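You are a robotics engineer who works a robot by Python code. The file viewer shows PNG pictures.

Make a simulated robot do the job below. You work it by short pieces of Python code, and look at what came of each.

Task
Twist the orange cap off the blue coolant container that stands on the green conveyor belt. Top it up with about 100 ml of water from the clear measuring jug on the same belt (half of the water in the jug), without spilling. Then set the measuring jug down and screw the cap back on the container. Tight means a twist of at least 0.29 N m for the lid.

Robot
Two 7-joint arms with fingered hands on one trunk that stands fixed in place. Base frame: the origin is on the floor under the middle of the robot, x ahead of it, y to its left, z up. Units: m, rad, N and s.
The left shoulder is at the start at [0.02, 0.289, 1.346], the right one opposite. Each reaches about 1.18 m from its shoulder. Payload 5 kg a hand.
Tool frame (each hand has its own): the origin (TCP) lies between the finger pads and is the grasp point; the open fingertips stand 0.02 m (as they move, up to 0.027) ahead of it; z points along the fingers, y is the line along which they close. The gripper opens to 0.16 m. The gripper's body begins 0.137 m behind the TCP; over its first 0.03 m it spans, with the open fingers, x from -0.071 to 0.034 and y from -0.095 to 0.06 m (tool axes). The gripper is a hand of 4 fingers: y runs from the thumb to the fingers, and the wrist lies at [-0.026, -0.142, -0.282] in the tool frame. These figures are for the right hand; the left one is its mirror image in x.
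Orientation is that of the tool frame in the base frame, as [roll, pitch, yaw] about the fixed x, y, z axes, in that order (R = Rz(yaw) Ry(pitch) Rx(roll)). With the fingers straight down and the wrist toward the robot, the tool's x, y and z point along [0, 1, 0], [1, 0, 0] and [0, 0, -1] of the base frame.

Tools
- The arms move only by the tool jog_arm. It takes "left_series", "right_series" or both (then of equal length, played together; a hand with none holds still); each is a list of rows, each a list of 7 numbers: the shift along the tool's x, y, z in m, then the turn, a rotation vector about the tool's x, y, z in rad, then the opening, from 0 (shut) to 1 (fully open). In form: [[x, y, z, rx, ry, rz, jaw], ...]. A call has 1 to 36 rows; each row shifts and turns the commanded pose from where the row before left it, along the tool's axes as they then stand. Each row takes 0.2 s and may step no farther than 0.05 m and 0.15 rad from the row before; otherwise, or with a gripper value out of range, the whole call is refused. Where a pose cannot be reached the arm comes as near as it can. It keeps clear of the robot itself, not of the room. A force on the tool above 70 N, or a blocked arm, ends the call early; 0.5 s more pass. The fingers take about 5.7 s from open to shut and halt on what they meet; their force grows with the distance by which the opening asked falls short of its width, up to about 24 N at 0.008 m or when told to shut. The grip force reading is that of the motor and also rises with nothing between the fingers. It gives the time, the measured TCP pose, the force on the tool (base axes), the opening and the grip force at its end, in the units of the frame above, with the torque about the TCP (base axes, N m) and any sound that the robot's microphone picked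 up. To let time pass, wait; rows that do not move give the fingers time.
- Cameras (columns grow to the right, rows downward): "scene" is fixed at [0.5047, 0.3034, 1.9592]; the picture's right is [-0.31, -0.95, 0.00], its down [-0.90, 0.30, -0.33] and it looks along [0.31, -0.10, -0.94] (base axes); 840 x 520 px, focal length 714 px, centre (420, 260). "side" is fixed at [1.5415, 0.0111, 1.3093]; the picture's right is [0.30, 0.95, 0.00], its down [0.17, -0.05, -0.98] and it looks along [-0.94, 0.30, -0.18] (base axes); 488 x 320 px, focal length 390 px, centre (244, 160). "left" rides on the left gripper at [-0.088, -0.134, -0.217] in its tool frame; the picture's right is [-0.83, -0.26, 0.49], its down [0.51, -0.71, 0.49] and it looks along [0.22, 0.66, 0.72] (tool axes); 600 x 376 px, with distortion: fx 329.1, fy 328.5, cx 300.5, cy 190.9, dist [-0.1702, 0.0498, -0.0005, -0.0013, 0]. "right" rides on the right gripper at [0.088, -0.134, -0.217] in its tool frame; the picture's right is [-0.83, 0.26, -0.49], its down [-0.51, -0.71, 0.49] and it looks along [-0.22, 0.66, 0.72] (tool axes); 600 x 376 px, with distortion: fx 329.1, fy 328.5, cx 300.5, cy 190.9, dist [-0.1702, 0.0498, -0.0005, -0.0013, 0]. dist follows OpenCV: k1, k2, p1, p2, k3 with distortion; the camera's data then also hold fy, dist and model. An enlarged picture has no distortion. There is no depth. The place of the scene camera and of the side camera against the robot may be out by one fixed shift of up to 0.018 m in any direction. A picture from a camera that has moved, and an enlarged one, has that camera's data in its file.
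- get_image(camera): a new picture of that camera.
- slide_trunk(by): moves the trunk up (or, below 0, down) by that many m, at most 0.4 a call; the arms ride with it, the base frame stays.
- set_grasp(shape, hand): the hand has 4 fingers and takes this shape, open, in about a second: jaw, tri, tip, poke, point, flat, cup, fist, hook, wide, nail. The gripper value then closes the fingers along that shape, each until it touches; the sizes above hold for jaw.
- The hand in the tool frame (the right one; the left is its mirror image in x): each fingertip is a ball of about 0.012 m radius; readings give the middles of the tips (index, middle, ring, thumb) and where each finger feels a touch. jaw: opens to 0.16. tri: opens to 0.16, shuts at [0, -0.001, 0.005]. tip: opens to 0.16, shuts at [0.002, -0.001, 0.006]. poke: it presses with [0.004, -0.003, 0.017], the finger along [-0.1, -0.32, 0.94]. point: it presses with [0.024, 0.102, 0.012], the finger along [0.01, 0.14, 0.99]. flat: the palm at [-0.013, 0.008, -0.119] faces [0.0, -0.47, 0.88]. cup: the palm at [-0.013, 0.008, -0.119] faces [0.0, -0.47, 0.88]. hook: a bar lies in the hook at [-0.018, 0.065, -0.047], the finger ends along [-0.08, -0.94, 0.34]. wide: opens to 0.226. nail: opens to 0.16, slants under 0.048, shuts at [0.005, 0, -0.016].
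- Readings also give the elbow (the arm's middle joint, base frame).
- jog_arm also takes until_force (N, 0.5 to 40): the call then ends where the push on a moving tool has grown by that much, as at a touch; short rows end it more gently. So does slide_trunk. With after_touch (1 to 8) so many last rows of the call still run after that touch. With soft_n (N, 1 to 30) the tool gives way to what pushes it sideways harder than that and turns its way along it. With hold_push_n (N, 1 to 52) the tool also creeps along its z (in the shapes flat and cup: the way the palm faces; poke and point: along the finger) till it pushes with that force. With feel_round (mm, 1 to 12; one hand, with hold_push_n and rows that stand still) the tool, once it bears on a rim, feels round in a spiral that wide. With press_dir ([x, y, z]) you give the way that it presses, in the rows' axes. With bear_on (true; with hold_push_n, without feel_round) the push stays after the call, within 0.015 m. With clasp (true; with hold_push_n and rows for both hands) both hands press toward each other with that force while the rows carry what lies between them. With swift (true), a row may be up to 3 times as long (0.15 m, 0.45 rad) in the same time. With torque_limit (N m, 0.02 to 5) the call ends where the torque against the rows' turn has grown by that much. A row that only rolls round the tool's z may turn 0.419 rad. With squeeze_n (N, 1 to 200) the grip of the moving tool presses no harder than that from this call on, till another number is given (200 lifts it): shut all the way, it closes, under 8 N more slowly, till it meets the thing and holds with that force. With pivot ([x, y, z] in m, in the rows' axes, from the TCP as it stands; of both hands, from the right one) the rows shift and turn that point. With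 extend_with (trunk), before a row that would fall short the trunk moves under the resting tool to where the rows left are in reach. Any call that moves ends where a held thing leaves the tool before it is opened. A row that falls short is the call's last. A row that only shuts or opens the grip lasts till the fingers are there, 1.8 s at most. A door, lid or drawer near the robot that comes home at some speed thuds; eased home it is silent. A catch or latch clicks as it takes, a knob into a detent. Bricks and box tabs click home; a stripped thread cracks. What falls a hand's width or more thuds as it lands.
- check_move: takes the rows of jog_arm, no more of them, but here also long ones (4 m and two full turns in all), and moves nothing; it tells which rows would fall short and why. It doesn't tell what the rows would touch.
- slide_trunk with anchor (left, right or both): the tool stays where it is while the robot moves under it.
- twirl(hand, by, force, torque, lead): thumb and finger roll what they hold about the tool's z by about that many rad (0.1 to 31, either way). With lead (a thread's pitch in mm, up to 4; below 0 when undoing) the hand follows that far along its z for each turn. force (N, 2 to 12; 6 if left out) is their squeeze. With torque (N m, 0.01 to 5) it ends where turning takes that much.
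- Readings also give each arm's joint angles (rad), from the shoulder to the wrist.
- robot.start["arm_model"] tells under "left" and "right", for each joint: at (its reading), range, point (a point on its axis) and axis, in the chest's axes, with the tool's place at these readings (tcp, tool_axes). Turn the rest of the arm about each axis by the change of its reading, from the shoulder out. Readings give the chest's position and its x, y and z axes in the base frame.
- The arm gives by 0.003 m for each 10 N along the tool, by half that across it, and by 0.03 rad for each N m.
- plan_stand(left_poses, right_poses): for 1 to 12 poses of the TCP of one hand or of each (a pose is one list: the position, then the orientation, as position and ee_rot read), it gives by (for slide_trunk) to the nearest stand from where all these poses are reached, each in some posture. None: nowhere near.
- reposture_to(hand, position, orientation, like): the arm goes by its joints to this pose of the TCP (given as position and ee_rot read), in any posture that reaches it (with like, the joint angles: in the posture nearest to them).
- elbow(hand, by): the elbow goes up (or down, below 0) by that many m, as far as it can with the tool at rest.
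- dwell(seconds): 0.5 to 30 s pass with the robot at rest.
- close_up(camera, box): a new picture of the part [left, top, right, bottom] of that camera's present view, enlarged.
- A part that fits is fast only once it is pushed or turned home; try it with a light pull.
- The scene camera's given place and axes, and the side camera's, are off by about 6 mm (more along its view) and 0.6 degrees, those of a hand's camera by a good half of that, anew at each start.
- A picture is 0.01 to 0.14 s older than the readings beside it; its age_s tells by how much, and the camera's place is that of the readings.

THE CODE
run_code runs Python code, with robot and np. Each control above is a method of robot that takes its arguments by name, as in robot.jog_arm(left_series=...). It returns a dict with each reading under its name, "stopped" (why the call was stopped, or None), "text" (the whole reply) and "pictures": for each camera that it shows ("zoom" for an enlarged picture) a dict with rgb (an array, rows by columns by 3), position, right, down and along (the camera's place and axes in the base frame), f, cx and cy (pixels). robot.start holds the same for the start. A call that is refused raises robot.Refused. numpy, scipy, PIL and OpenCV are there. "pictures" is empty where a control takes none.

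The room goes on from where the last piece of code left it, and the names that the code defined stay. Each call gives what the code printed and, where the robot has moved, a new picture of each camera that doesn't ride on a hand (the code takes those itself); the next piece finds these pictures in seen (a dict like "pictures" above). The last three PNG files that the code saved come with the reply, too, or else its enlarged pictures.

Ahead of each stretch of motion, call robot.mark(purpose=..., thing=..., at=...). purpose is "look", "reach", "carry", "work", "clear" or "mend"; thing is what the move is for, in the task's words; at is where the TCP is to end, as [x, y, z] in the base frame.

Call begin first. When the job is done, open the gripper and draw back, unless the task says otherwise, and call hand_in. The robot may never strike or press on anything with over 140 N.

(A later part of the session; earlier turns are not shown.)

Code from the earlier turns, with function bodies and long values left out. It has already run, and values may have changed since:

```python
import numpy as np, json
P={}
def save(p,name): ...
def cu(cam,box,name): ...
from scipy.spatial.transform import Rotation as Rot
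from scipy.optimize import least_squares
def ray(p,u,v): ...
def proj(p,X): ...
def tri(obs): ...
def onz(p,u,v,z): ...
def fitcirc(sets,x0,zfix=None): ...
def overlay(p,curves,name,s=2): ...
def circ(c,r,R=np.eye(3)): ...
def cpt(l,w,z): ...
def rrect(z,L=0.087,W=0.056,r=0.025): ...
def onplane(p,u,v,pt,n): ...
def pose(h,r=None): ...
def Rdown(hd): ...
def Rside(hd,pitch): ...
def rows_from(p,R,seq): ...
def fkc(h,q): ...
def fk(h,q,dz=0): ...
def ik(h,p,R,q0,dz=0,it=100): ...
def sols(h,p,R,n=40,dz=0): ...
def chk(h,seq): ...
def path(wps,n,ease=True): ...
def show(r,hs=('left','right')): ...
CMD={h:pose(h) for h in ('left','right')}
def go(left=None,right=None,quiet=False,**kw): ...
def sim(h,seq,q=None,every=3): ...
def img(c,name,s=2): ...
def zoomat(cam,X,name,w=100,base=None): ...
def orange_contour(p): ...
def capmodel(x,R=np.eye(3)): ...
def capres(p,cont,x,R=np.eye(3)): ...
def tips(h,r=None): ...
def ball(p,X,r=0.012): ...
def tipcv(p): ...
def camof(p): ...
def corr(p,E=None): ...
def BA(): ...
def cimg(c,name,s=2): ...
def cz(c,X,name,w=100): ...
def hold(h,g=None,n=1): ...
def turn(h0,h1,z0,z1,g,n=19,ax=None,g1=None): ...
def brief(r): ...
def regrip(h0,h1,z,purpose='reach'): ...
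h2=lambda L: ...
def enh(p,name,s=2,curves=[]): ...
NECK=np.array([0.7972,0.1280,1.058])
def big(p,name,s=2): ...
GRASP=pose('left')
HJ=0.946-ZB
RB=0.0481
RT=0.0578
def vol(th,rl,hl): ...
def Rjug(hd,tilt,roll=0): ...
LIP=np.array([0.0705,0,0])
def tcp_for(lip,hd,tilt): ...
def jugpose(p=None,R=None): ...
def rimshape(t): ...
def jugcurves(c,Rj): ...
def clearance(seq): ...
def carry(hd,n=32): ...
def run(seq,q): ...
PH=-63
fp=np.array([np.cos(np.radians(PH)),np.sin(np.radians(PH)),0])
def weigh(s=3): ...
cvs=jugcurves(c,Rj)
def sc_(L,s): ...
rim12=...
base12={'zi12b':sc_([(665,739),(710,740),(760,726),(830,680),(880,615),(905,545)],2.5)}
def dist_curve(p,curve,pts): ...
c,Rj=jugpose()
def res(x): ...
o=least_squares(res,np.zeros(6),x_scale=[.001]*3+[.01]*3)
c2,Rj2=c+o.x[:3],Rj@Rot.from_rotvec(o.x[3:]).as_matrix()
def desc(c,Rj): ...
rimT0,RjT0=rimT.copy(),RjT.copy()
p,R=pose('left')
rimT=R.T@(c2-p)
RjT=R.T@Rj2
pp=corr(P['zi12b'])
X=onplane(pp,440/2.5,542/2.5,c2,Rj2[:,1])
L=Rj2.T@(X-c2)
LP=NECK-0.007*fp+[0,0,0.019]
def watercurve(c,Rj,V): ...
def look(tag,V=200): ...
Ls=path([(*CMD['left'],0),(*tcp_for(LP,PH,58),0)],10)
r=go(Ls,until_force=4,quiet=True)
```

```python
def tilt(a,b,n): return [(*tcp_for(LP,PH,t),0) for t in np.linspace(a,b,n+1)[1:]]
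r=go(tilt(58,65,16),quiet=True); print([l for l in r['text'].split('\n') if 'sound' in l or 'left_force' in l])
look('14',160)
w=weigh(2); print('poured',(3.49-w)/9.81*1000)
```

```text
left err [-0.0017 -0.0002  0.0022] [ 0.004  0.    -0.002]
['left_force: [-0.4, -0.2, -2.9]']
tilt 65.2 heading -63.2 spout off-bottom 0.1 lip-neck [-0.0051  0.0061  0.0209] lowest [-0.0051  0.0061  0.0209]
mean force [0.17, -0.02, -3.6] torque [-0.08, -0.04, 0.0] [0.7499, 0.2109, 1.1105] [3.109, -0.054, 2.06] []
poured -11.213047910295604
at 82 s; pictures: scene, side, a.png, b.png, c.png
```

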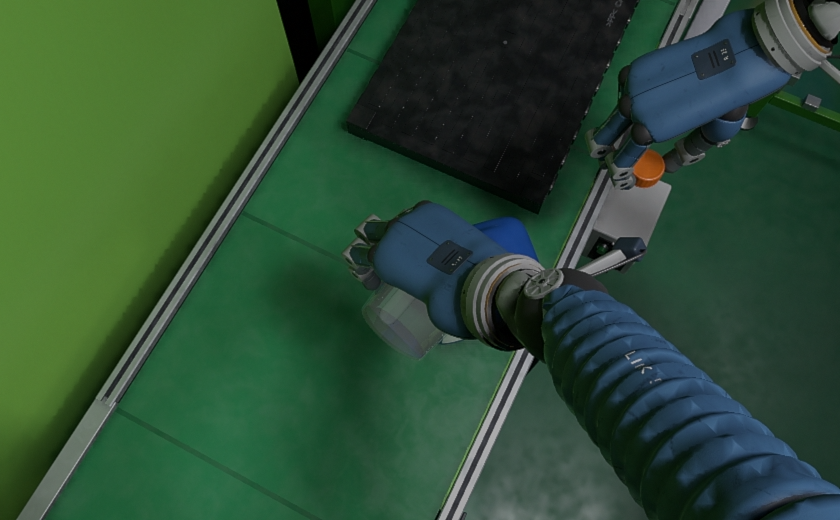

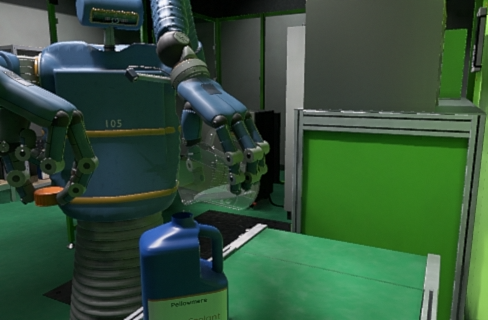

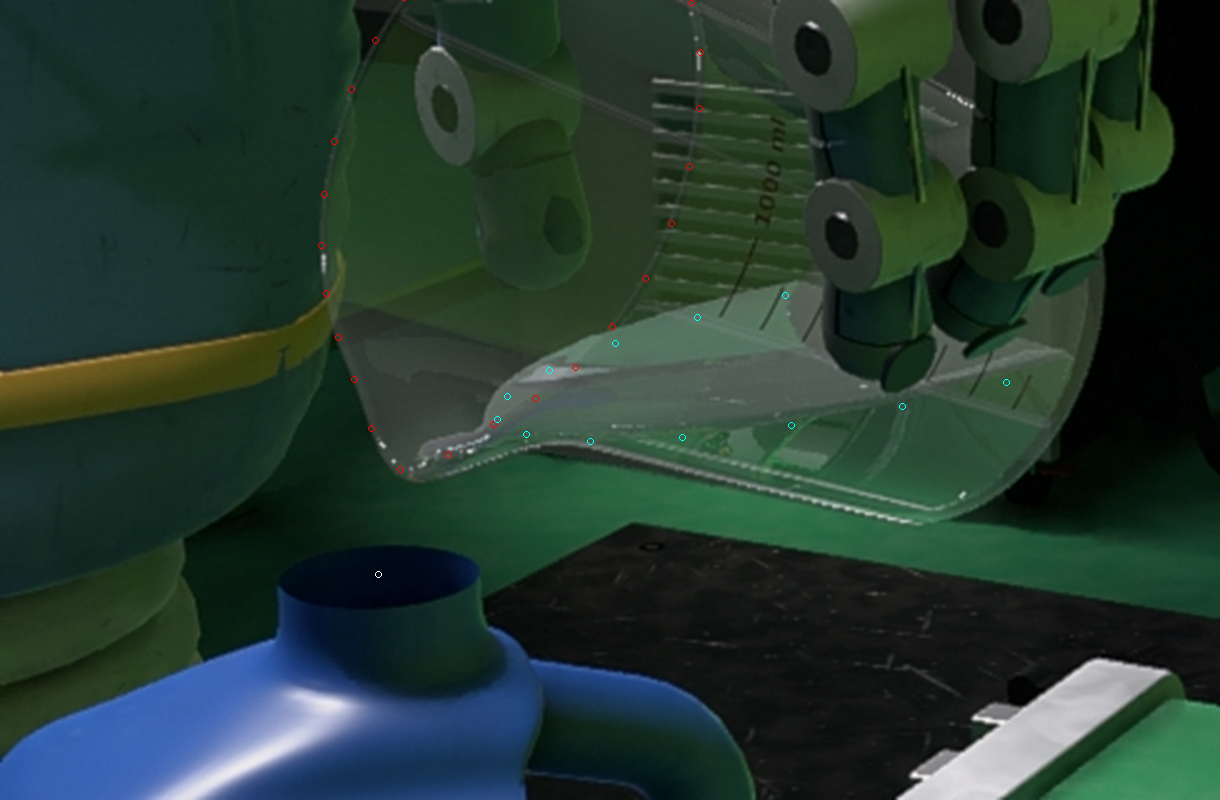

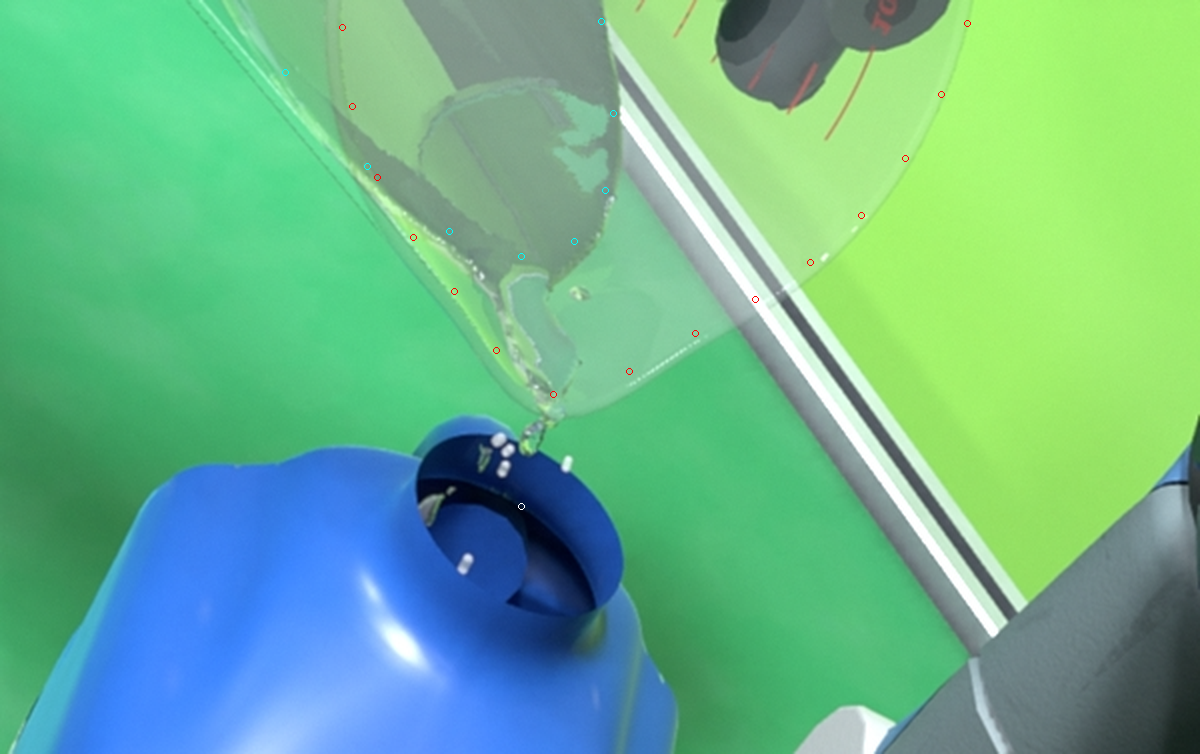

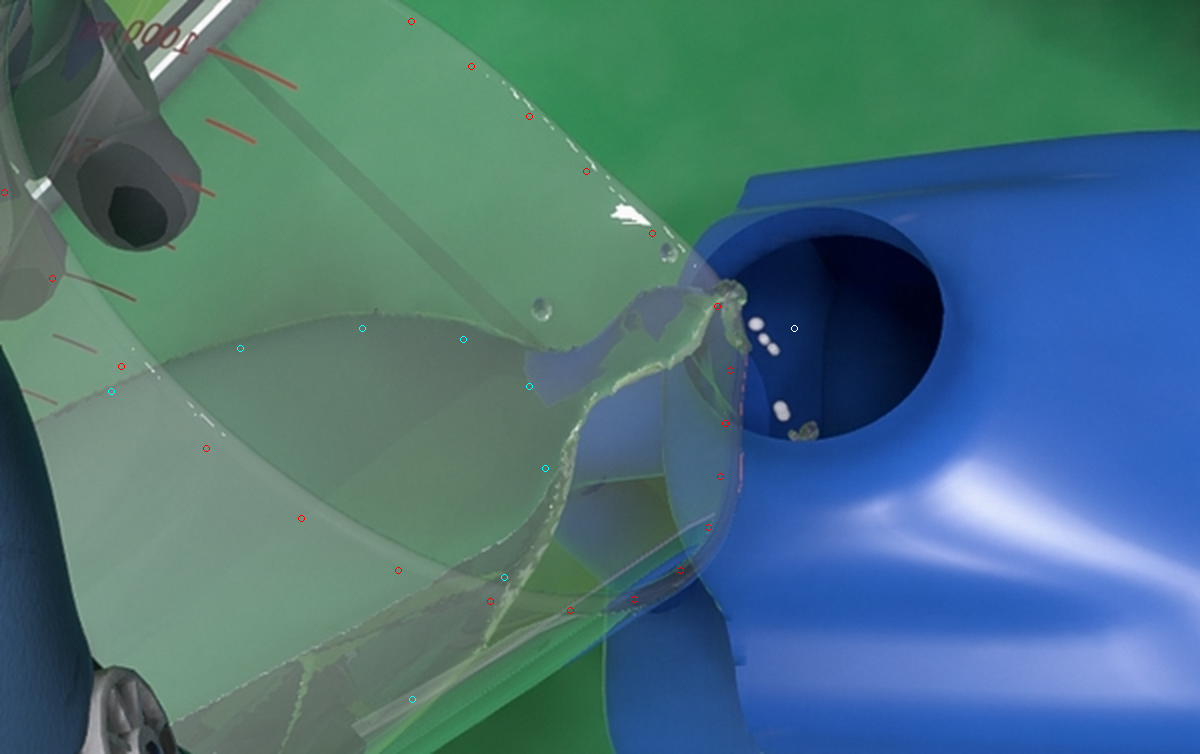

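```python
w=weigh(3); print('poured',(3.49-w)/9.81*1000)
def level(tag,Vs):
    c,Rj=jugpose(); cols=['red','yellow','cyan','magenta']
    cvs=[(wc[i:i+1],col) for V,col in zip(Vs,cols) for wc in [watercurve(c,Rj,V)[::6]] for i in range(len(wc))]
    overlay(cz('side',NECK-0.07*fp+[0,0,0.03],'zi'+tag,110),cvs,'a.png',2.5)
    overlay(cz('left',NECK-0.045*fp+[0,0,0.02],'zl'+tag,260),cvs,'c.png')
    overlay(cz('right',NECK+[0,0,0.025],'zr'+tag,200),cvs,'b.png')
level('15',[200,180,160])
```

```text
mean force [-0.03, 0.1, -3.36] torque [-0.06, -0.01, -0.02] [0.7499, 0.2109, 1.1105] [3.109, -0.054, 2.06] []
poured 13.251783893985762
at 87 s; pictures: scene, side, a.png, c.png, b.png
```

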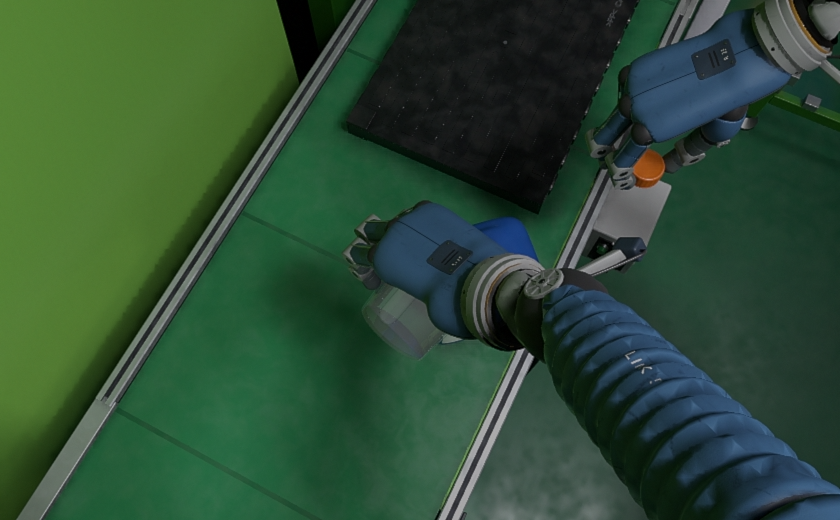

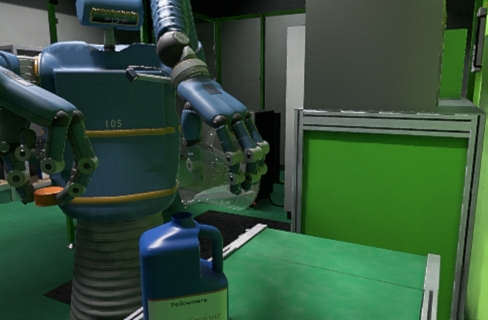

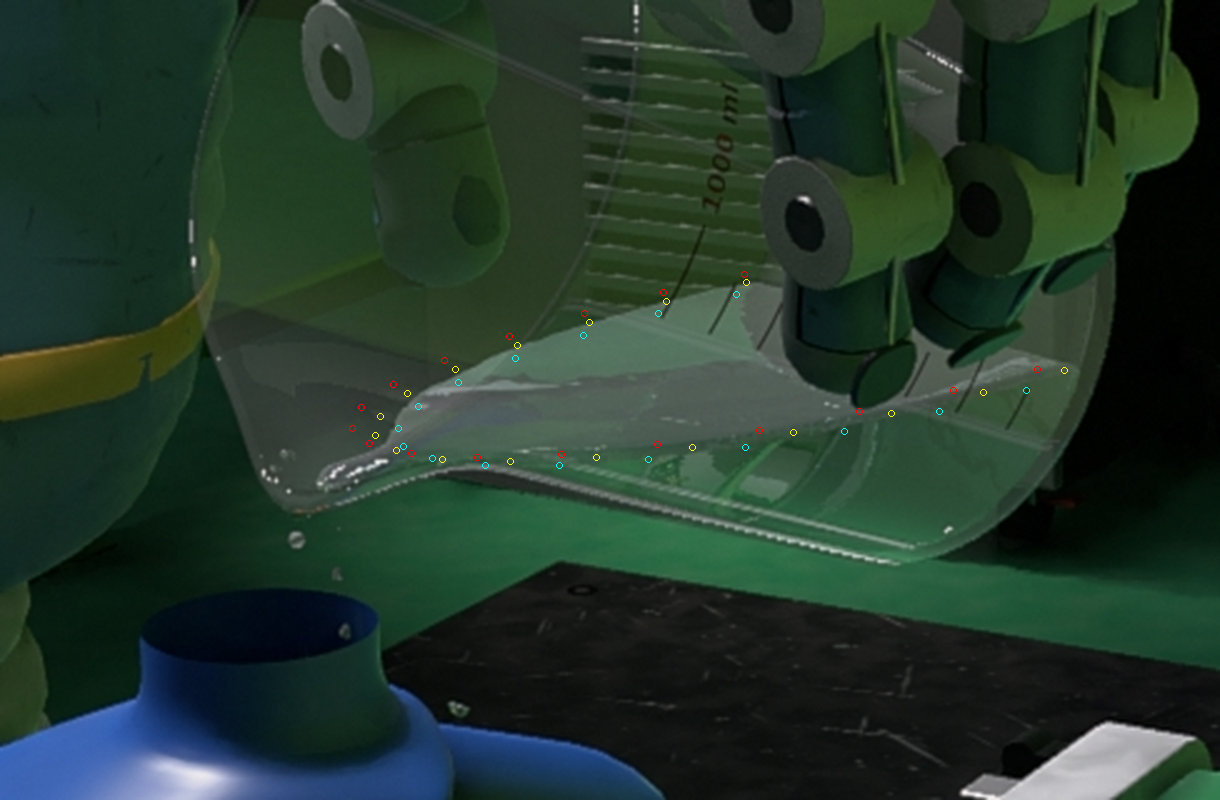

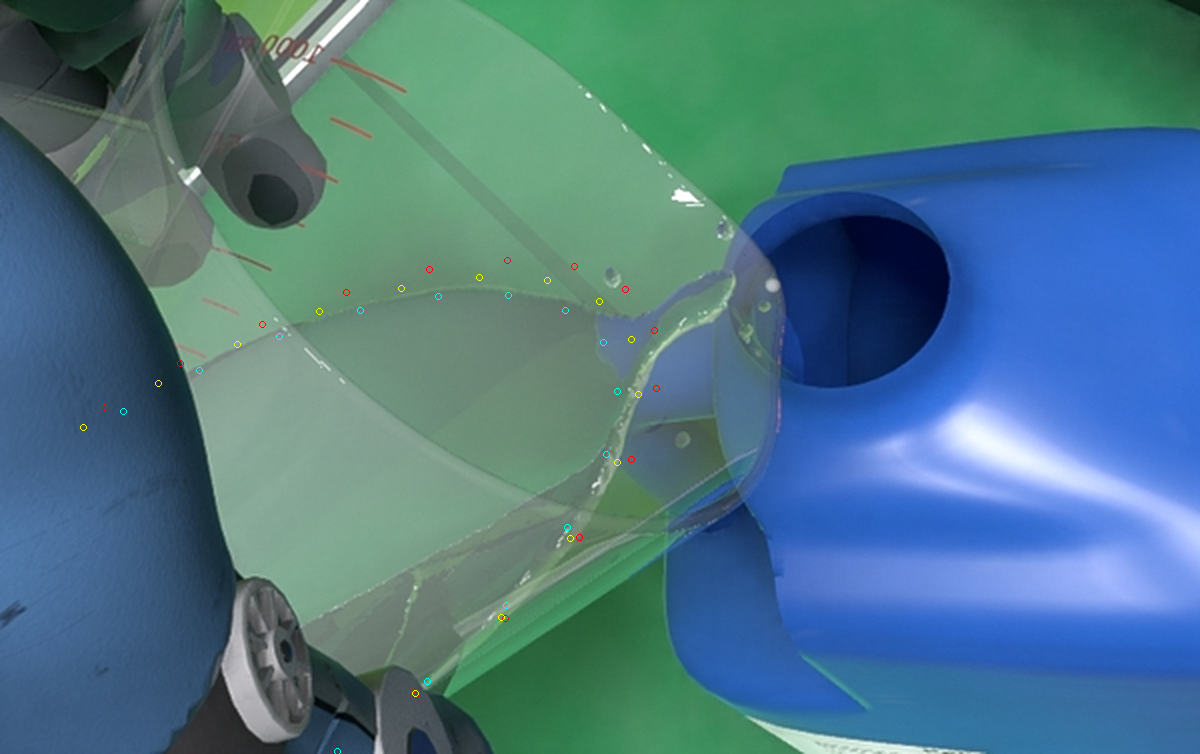

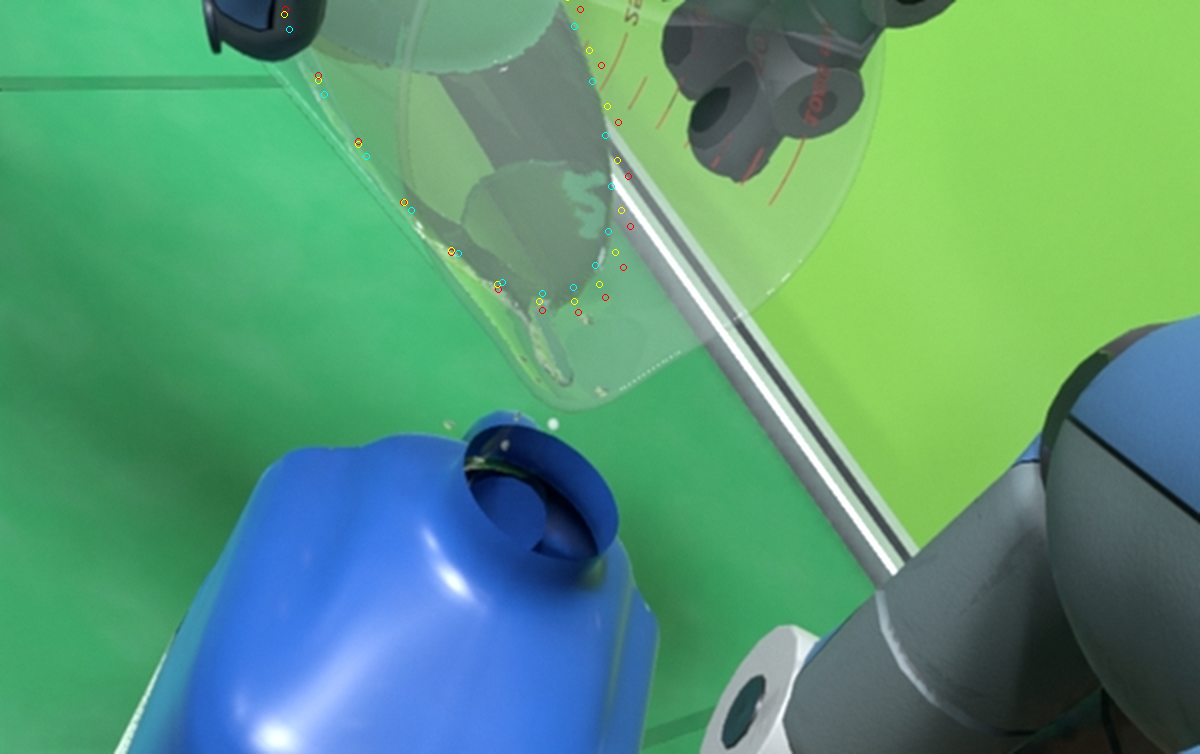

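```python
LP=NECK-0.0015*fp+[0,0,0.005]
Ls=path([(*CMD['left'],0),(*tcp_for(LP,PH,65),0)],6); cl=clearance(Ls+tilt(65,74,3))
r=go(Ls,until_force=3,quiet=True); print(cl,r['stopped'],r['left_force'])
look('16',172)
```

```text
left err [-0.0021  0.0018  0.0105] [ 0.003  0.001 -0.002]
[0.022 0.019 0.015 0.012 0.009 0.008 0.009 0.01  0.011] stopped in row 5 (left hand): the force on the tool changed by as much as was asked; the commanded pose now lies on the row's line, as far along as the tool got [-1.0, -0.8, -3.8]
tilt 65.2 heading -63.1 spout off-bottom 0.0 lip-neck [-0.003   0.0031  0.0152] lowest [-0.003   0.0031  0.0152]
at 90 s; pictures: scene, side, a.png, b.png, c.png
```

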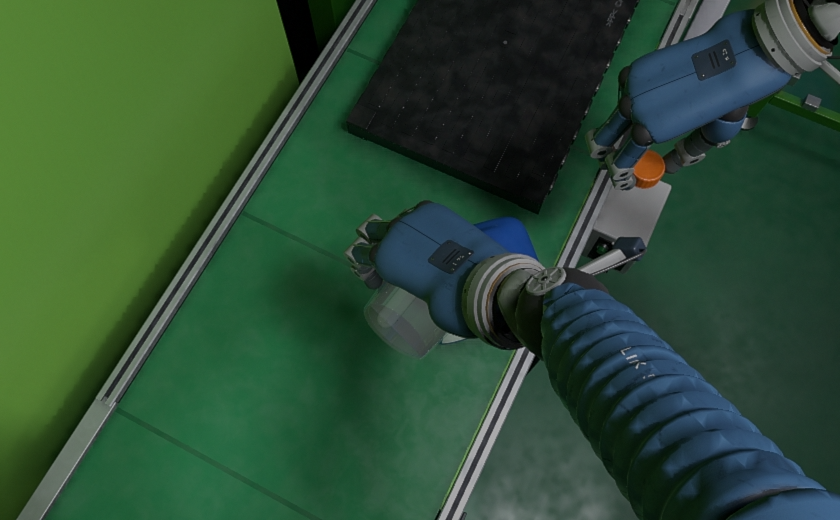

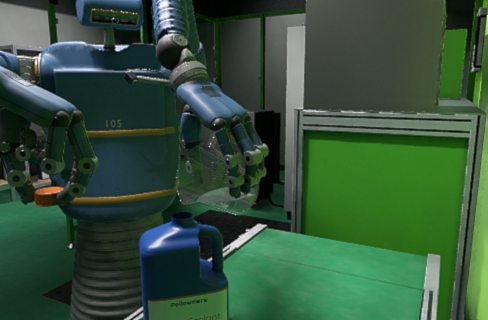

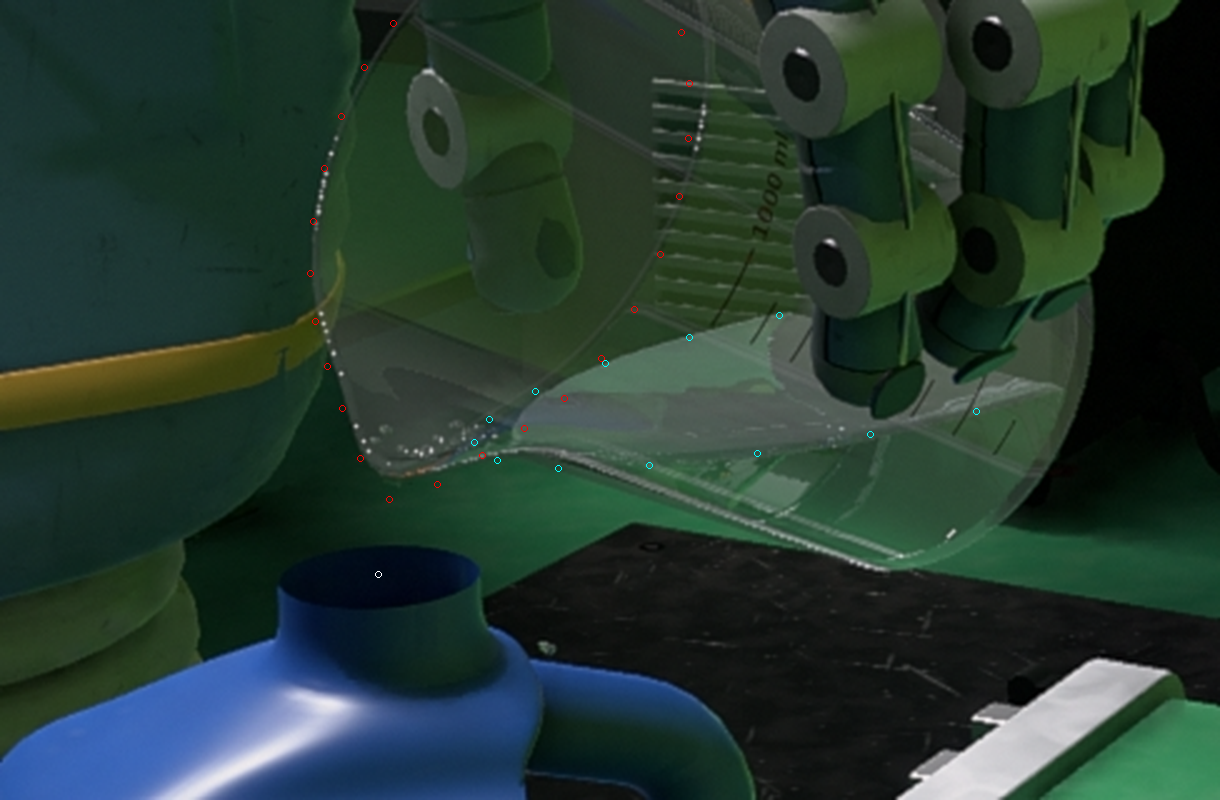

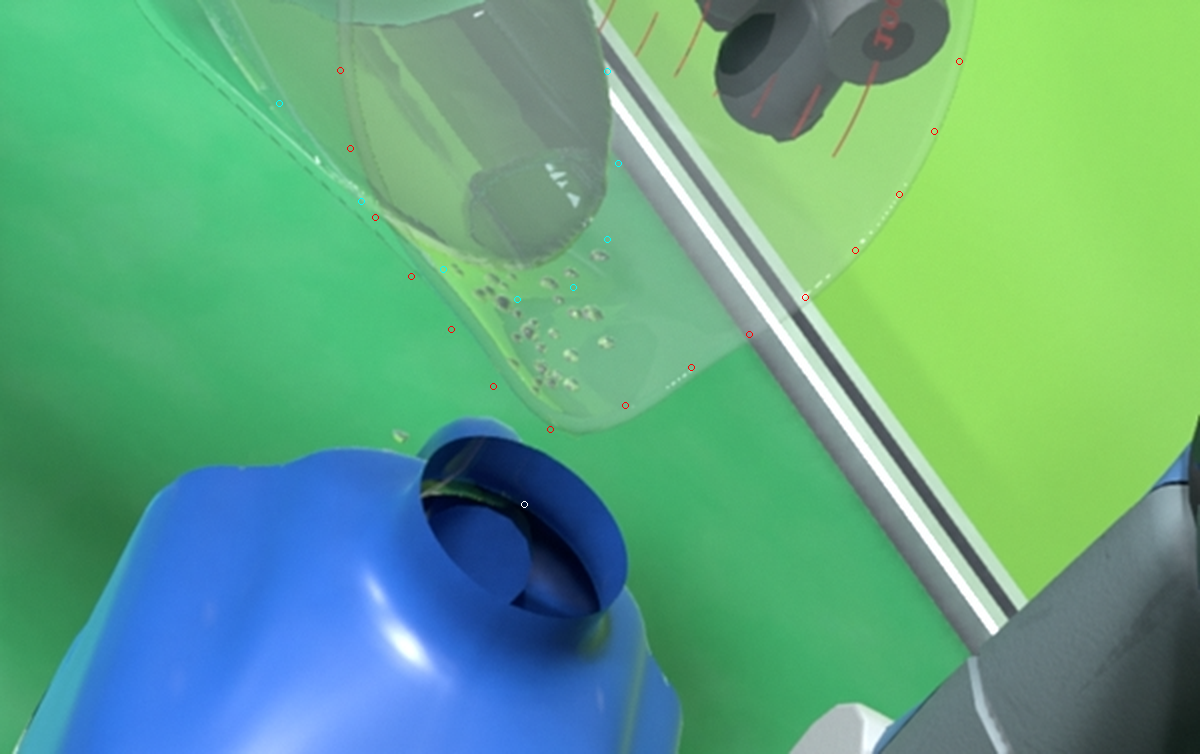

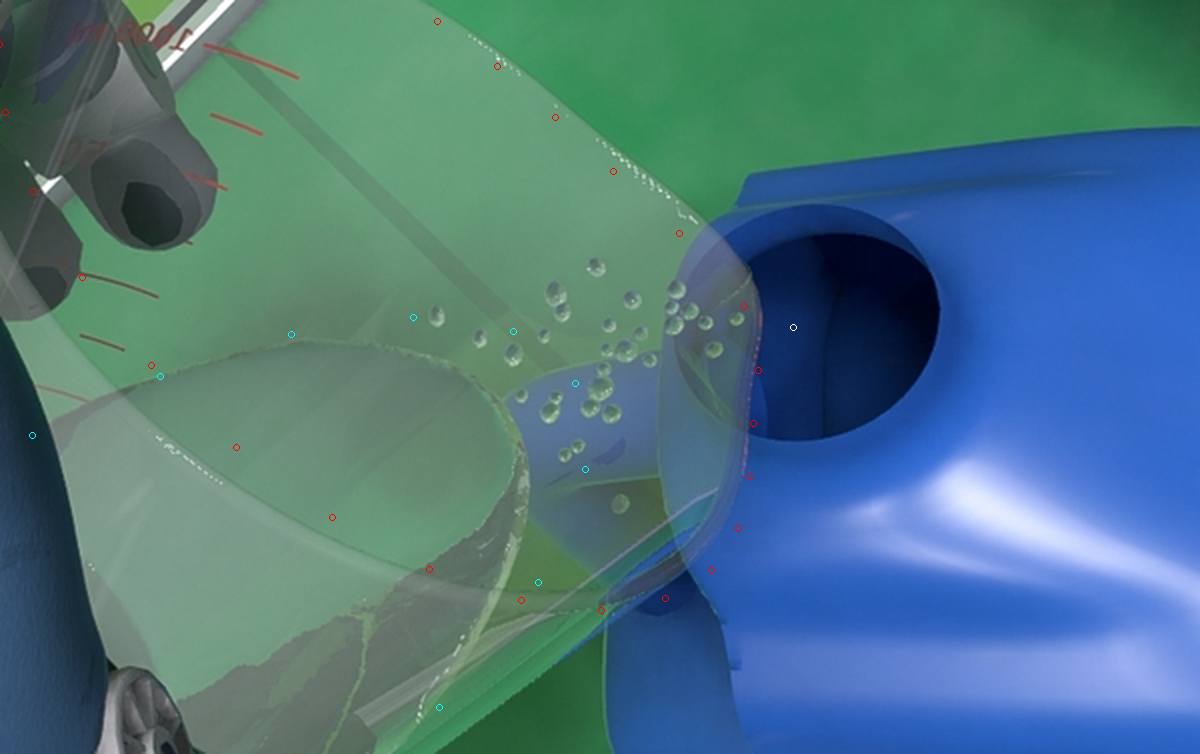

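```python
for a,b,c_ in zip([(296,540),(337,573),(345,631),(457,708)],[(772,286),(764,306),(746,330),(682,438)],[(553,424),(517,416),(505,444),(448,425)]):
    X,e=tri([(corr(P['zi15']),a[0]/2.5,a[1]/2.5),(corr(P['zl15']),b[0]/2,b[1]/2)]); X2,e2=tri([(corr(P['zi15']),a[0]/2.5,a[1]/2.5),(corr(P['zr15']),c_[0]/2,(c_[1]-13)/2)])
    print((X-NECK).round(4),e,(X2-NECK).round(4),e2)
print(tri([(corr(P['zi16']),547/2.5,648/2.5),(corr(P['zl16']),620/2,504/2)])[0]-NECK)
for a,b in [((498,440),(755,325)),((508,451),(764,339)),((503,468),(773,350)),((465,563),(782,410)),((430,508),(803,430))]:
    X,e=tri([(corr(P['zr14']),a[0]/2,(a[1]-18)/2),(corr(P['zl14']),b[0]/2,b[1]/2)]); print('14',(X-NECK).round(4),e)
w=weigh(1)
c,Rj=jugpose(); rim=jugcurves(c,Rj)[0][0][::6]; dots=[(rim[i:i+1],'red') for i in range(40)]
enh(cz('side',c-0.06*Rj[:,2],'zi17',140),'a.png',2.5,dots)
enh(cz('left',c,'zl17',260),'b.png',2,dots)
enh(cz('right',c-[0,0,0.04],'zr17',260),'c.png',2,dots)
```

```text
[-0.0037  0.0069  0.0133] [0.0008, 0.0008] [-0.0051  0.008   0.0132] [0.0001, 0.0001]
[-0.0038  0.0125  0.0059] [0.0025, 0.0025] [-0.0118  0.0162  0.0041] [0.0, 0.0]
[-0.0045  0.0164 -0.0046] [0.0003, 0.0003] [-0.0103  0.0172 -0.0064] [0.0002, 0.0002]
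[-0.0186  0.0382 -0.0269] [0.0008, 0.0008] [-0.021   0.0395 -0.0274] [0.0001, 0.0001]
[-0.0187  0.0387 -0.0272]
14 [-0.0094  0.0009  0.0157] [0.0029, 0.0029]
14 [-0.0085  0.0009  0.0133] [0.0009, 0.0009]
14 [-0.0081  0.0009  0.0092] [0.0004, 0.0004]
14 [-0.0037  0.0085 -0.0222] [0.001, 0.001]
14 [-0.0153  0.0006 -0.0064] [0.0003, 0.0003]
mean force [0.07, -0.13, -3.56] torque [-0.06, -0.06, 0.02] [0.751, 0.2081, 1.1054] [3.108, -0.054, 2.058] []
at 92 s; pictures: scene, side, a.png, b.png, c.png
```

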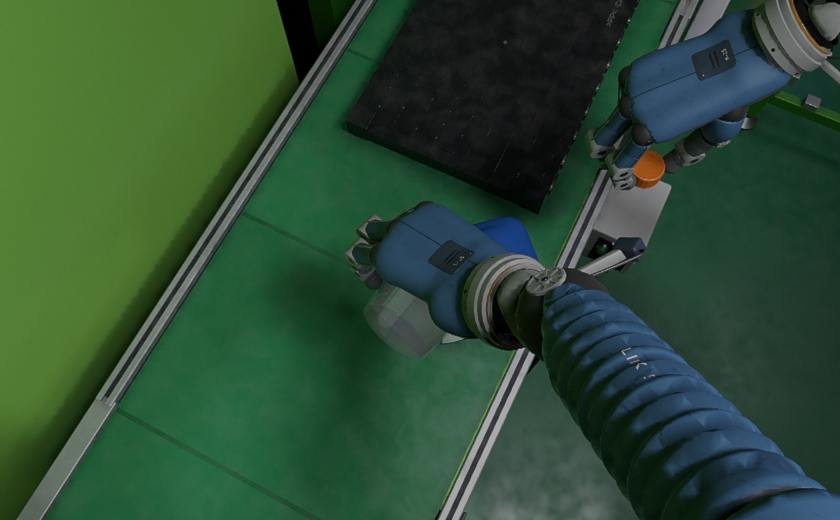

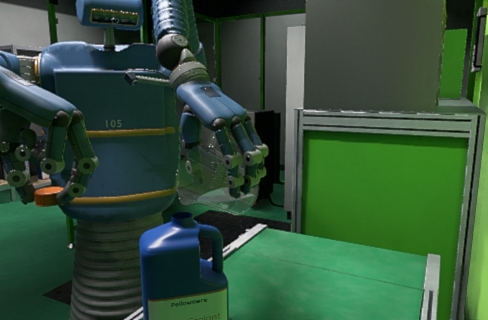

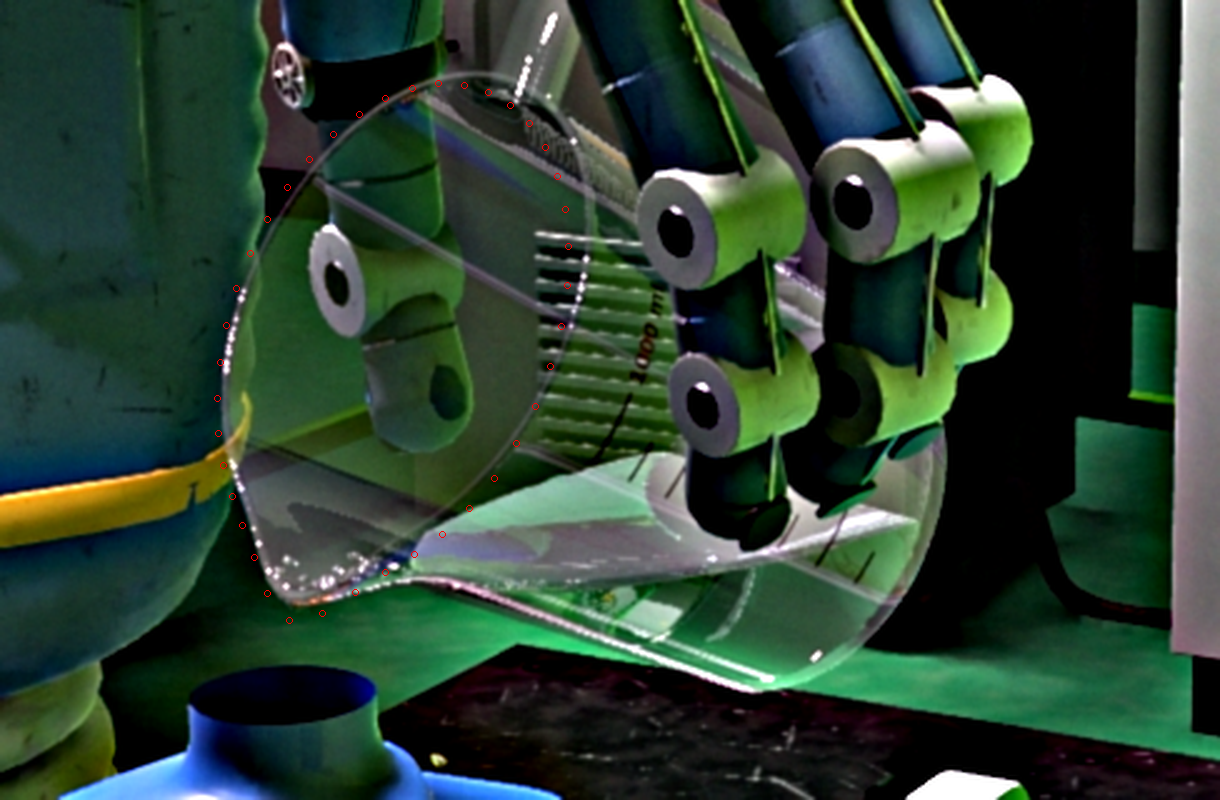

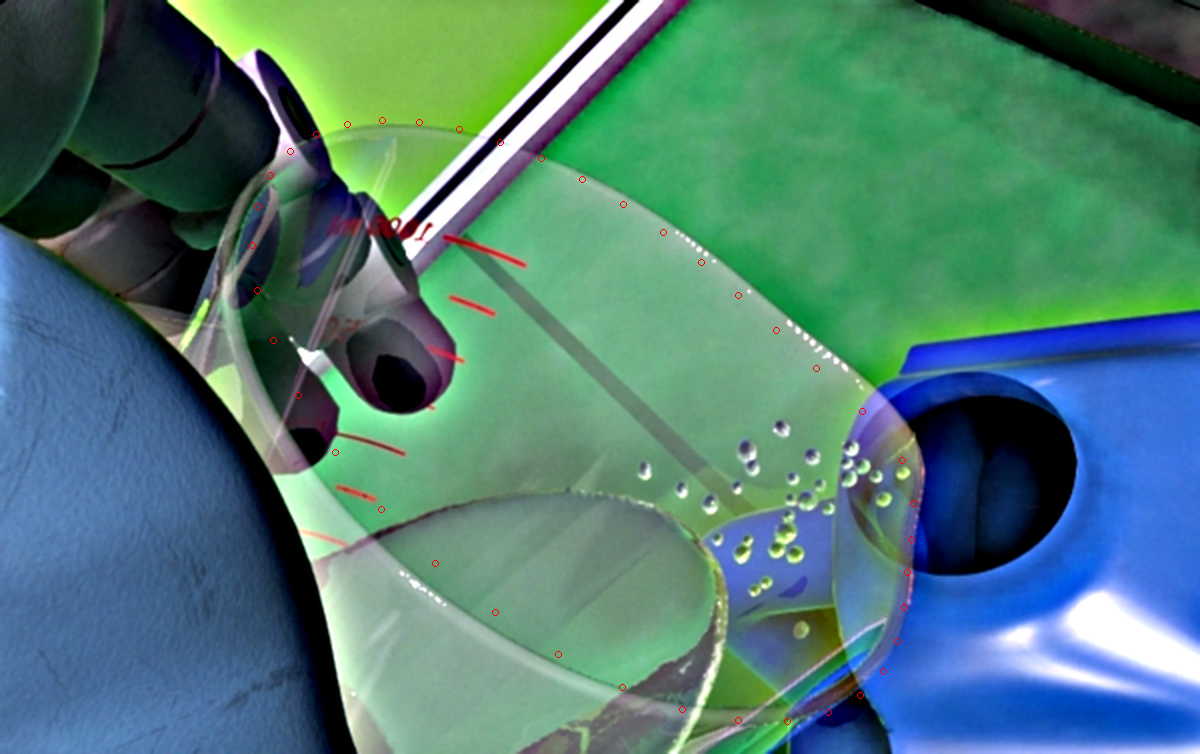

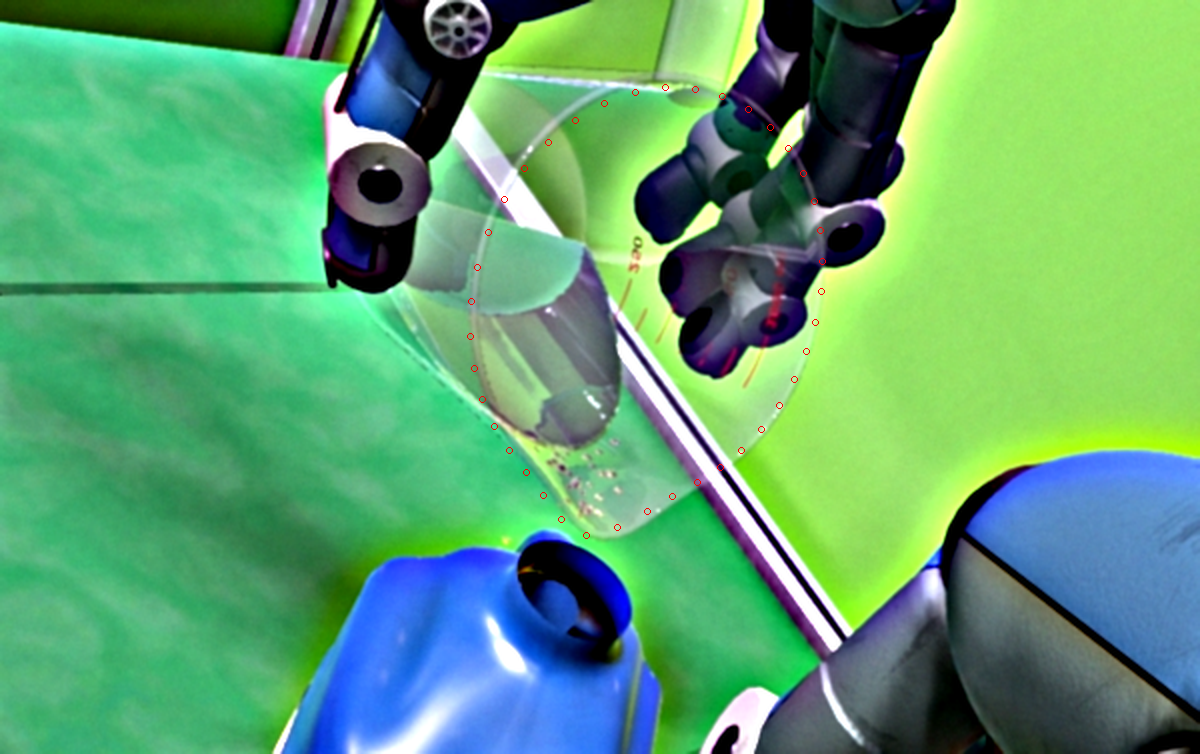

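```python
rim12={'zi17':sc_([(226,370),(240,298),(290,207),(360,130),(415,88),(465,74),(530,92),(578,150),(590,220),(579,290),(552,375),(500,460),(440,520),(290,600),(257,548),(234,475)],2.5),
'zl17':sc_([(400,126),(470,135),(580,174),(690,242),(812,343),(880,400),(915,445),(922,500),(910,600),(880,665),(820,710),(740,725),(620,698),(520,650),(420,587),(330,505),(260,400),(229,300),(245,205),(330,138)],2)}
base12={'zi17':sc_([(765,690),(810,680),(860,645),(905,585),(935,510),(945,450)],2.5)}
c,Rj=jugpose()
o=least_squares(res,np.zeros(6),x_scale=[.001]*3+[.01]*3); print(o.x,o.fun.std())
c2,Rj2=c+o.x[:3],Rj@Rot.from_rotvec(o.x[3:]).as_matrix(); desc(c2,Rj2)
p,R=pose('left'); rimT=R.T@(c2-p); RjT=R.T@Rj2
def fitV(obs):
    c,Rj=jugpose()
    for k,v in obs.items():
        Vs=np.arange(60,230,2.); e=[np.sqrt(np.mean(dist_curve(corr(P[k]),watercurve(c,Rj,V),v)**2)) for V in Vs]; print(k,Vs[np.argmin(e)],min(e))
fitV({'zi17':sc_([(412,555),(450,520),(530,485),(600,463),(650,453),(520,587),(620,581),(720,566),(820,546),(900,526)],2.5),'zl17':sc_([(340,552),(420,517),(500,496),(570,490),(650,504),(700,542),(724,600),(712,680)],2)})
print(CMD['left'][0],p)
```

```text
[-0.0001  0.0023  0.002   0.0048 -0.0792 -0.0152] 0.0009553176642866083
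tilt 60.6 heading -63.4 spout off-bottom -0.8 lip-neck [-0.0029  0.0002  0.0202] lowest [-0.0029  0.0002  0.0202]
zi17 196.0 0.0017763950435902422
zl17 168.0 0.0003814816277248599
[0.752  0.2084 1.105 ] [0.751  0.2081 1.1054]
at 92 s; pictures: none, as the robot has not moved
```

```python
def fitV(obs,cR=None):
    c,Rj=cR or jugpose()
    for k,v in obs.items():
        Vs=np.arange(50,250,2.); e=[np.sqrt(np.mean(dist_curve(corr(P[k.rstrip('_')]),watercurve(c,Rj,V),v)**2)) for V in Vs]; print(k,Vs[np.argmin(e)],round(min(e),4))
p12=np.array([0.7363,0.2369,1.1036]);R12=Rot.from_euler('xyz',[-3.14,0.291,2.038]).as_matrix()
c12=p12+R12@rimT0+[-0.0005,0.0006,0.0007]; Rj12=R12@RjT0@Rot.from_rotvec([0.0027,-0.0514,-0.0393]).as_matrix()
fitV({'zl12b':sc_([(275,552),(380,539),(480,550),(560,585),(610,640),(632,710)],2),'zi12b':sc_([(440,545),(470,518),(550,490),(650,472)],2.5),'zi12b_':sc_([(490,577),(600,590),(700,583),(780,567)],2.5)},(c12,Rj12))
p13=np.array([0.7478,0.2126,1.0984]);R13=Rot.from_euler('xyz',[3.105,0.068,2.058]).as_matrix()
cR13=(p13+R13@R12.T@(c12-p12),R13@R12.T@Rj12)
fitV({'zl13':sc_([(80,392),(180,363),(280,352),(370,372),(440,412),(488,480),(490,540),(455,615)],2),'zi13':sc_([(541,450),(570,408),(650,370),(730,346)],2.5),'zi13_':sc_([(620,481),(720,482),(820,468),(930,443)],2.5)},cR13)
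fitV({'zi17':sc_([(412,555),(450,520),(530,485),(600,463),(650,453)],2.5),'zi17_':sc_([(520,587),(620,581),(720,566),(820,546),(900,526)],2.5)})
```

```text
zl12b 200.0 0.0011
zi12b 202.0 0.0009
zi12b_ 224.0 0.0009
zl13 184.0 0.0021
zi13 184.0 0.0016
zi13_ 196.0 0.0007
zi17 188.0 0.0019
zi17_ 214.0 0.0005
at 92 s; pictures: none, as the robot has not moved
```

```python
def fitjug(rimpts,basepts,c,Rj):
    def res(x):
        cv_=jugcurves(c+x[:3],Rj@Rot.from_rotvec(x[3:]).as_matrix())
        return np.concatenate([dist_curve(corr(P[k]),cv_[0][0],v) for k,v in rimpts.items()]+[0.5*dist_curve(corr(P[k]),cv_[1][0],v) for k,v in basepts.items()])
    o=least_squares(res,np.zeros(6),x_scale=[.001]*3+[.01]*3); print(o.x,o.fun.std())
    out=c+o.x[:3],Rj@Rot.from_rotvec(o.x[3:]).as_matrix(); desc(*out); return out
p15=np.array([0.7499,0.2109,1.1105]);R15=Rot.from_euler('xyz',[3.109,-0.054,2.06]).as_matrix()
cR15=fitjug({'zl15':sc_([(470,8),(588,96),(650,152),(720,218),(765,262),(784,310),(780,415),(755,485),(700,522),(620,528),(540,510),(450,465),(340,380),(280,322)],2),'zi15':sc_([(240,25),(205,130),(191,235),(205,330),(240,420),(265,478),(300,510),(540,325),(600,215),(628,110),(637,15)],2.5)},{'zi15':sc_([(895,563),(950,550),(1010,505),(1070,420),(1105,330),(1114,270)],2.5)},p15+R15@R12.T@(c12-p12),R15@R12.T@Rj12)
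fitV({'zl15':sc_([(200,368),(280,328),(380,297),(470,286),(540,292),(622,430),(598,487),(560,545)],2),'zi15':sc_([(403,408),(450,378),(550,335),(650,303),(740,283)],2.5),'zi15_':sc_([(520,452),(640,449),(740,436),(850,416),(950,392)],2.5)},cR15)
def simflow(prof,V,off=16,k=0.0145):
    for (t0,a0),(t1,a1) in zip(prof[:-1],prof[1:]):
        for t in np.arange(t0,t1,0.05):
            e=max(0,V-vol(a0+(a1-a0)*(t-t0)/(t1-t0),0.0557,HJ-0.03)-off); V-=k*e*e*0.05
    return round(V,1)
th15=np.degrees(np.arccos(cR15[1][2,2]))
for off in (0,5,10,16): print(off,simflow([(0,th15-7),(3.2,th15),(12,th15)],200,off),[simflow([(0,61),(5,a),(7,a),(9,62)],177,off) for a in (72,73,74,75)])
```

```text
[ 0.0009 -0.0008 -0.0015  0.0092  0.0048  0.0243] 0.0006276495061290791
tilt 65.42 heading -63.6 spout off-bottom 1.5 lip-neck [-0.0028  0.0059  0.0191] lowest [-0.0028  0.0059  0.0191]
zl15 164.0 0.0005
zi15 186.0 0.0013
zi15_ 222.0 0.0007
0 157.1 [101.0, 92.4, 84.2, 76.2]
5 162.0 [106.0, 97.4, 89.1, 81.2]
10 166.9 [110.9, 102.4, 94.1, 86.2]
16 172.8 [116.9, 108.3, 100.1, 92.2]
at 92 s; pictures: none, as the robot has not moved
```

```python
LP=NECK-0.0025*fp+[0.0012,0.0005,0.0195]
def box(cam,X,w):
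    b=robot.get_image(camera=cam)['pictures'][cam]; u,v=proj(b,np.array(X))[0]; Hh,W=b['rgb'].shape[:2]; h=w*Hh/W
    l=int(np.clip(u-w/2,0,W-w)); t=int(np.clip(v-h/2,0,Hh-h)); return [l,t,int(l+w),int(t+h)]
BX={'side':box('side',NECK-0.05*fp+[0,0,0.02],130),'right':box('right',NECK+[0,0,0.015],130),'left':box('left',NECK-0.02*fp+[0,0,0.02],240)}
def snap(tag):
    for cam,k in (('side','zi'),('left','zl'),('right','zr')):
        p=robot.close_up(camera=cam,box=BX[cam])['pictures']['zoom']; p['cam']={'left':2,'right':3}.get(cam); P[k+tag]=p
    big(P['zi'+tag],'a.png',2.5);big(P['zl'+tag],'b.png');big(P['zr'+tag],'c.png')
robot.mark(purpose='work',thing='clear measuring jug',at=tcp_for(LP,PH,74)[0].tolist())
r=go(tilt(60.6,65,6)+tilt(65,69.5,11),quiet=True); snap('18'); desc(*jugpose()); print(r['t'],r['stopped'],r['left_force'])
```

```text
left err [-0.0003 -0.0017 -0.0007] [-0.002  0.002  0.006]
tilt 69.45 heading -62.6 spout off-bottom -0.2 lip-neck [0.0001 0.0012 0.0188] lowest [0.0001 0.0012 0.0188]
95.7 None [-0.4, -0.2, -2.5]
at 96 s; pictures: scene, side, a.png, b.png, c.png
```

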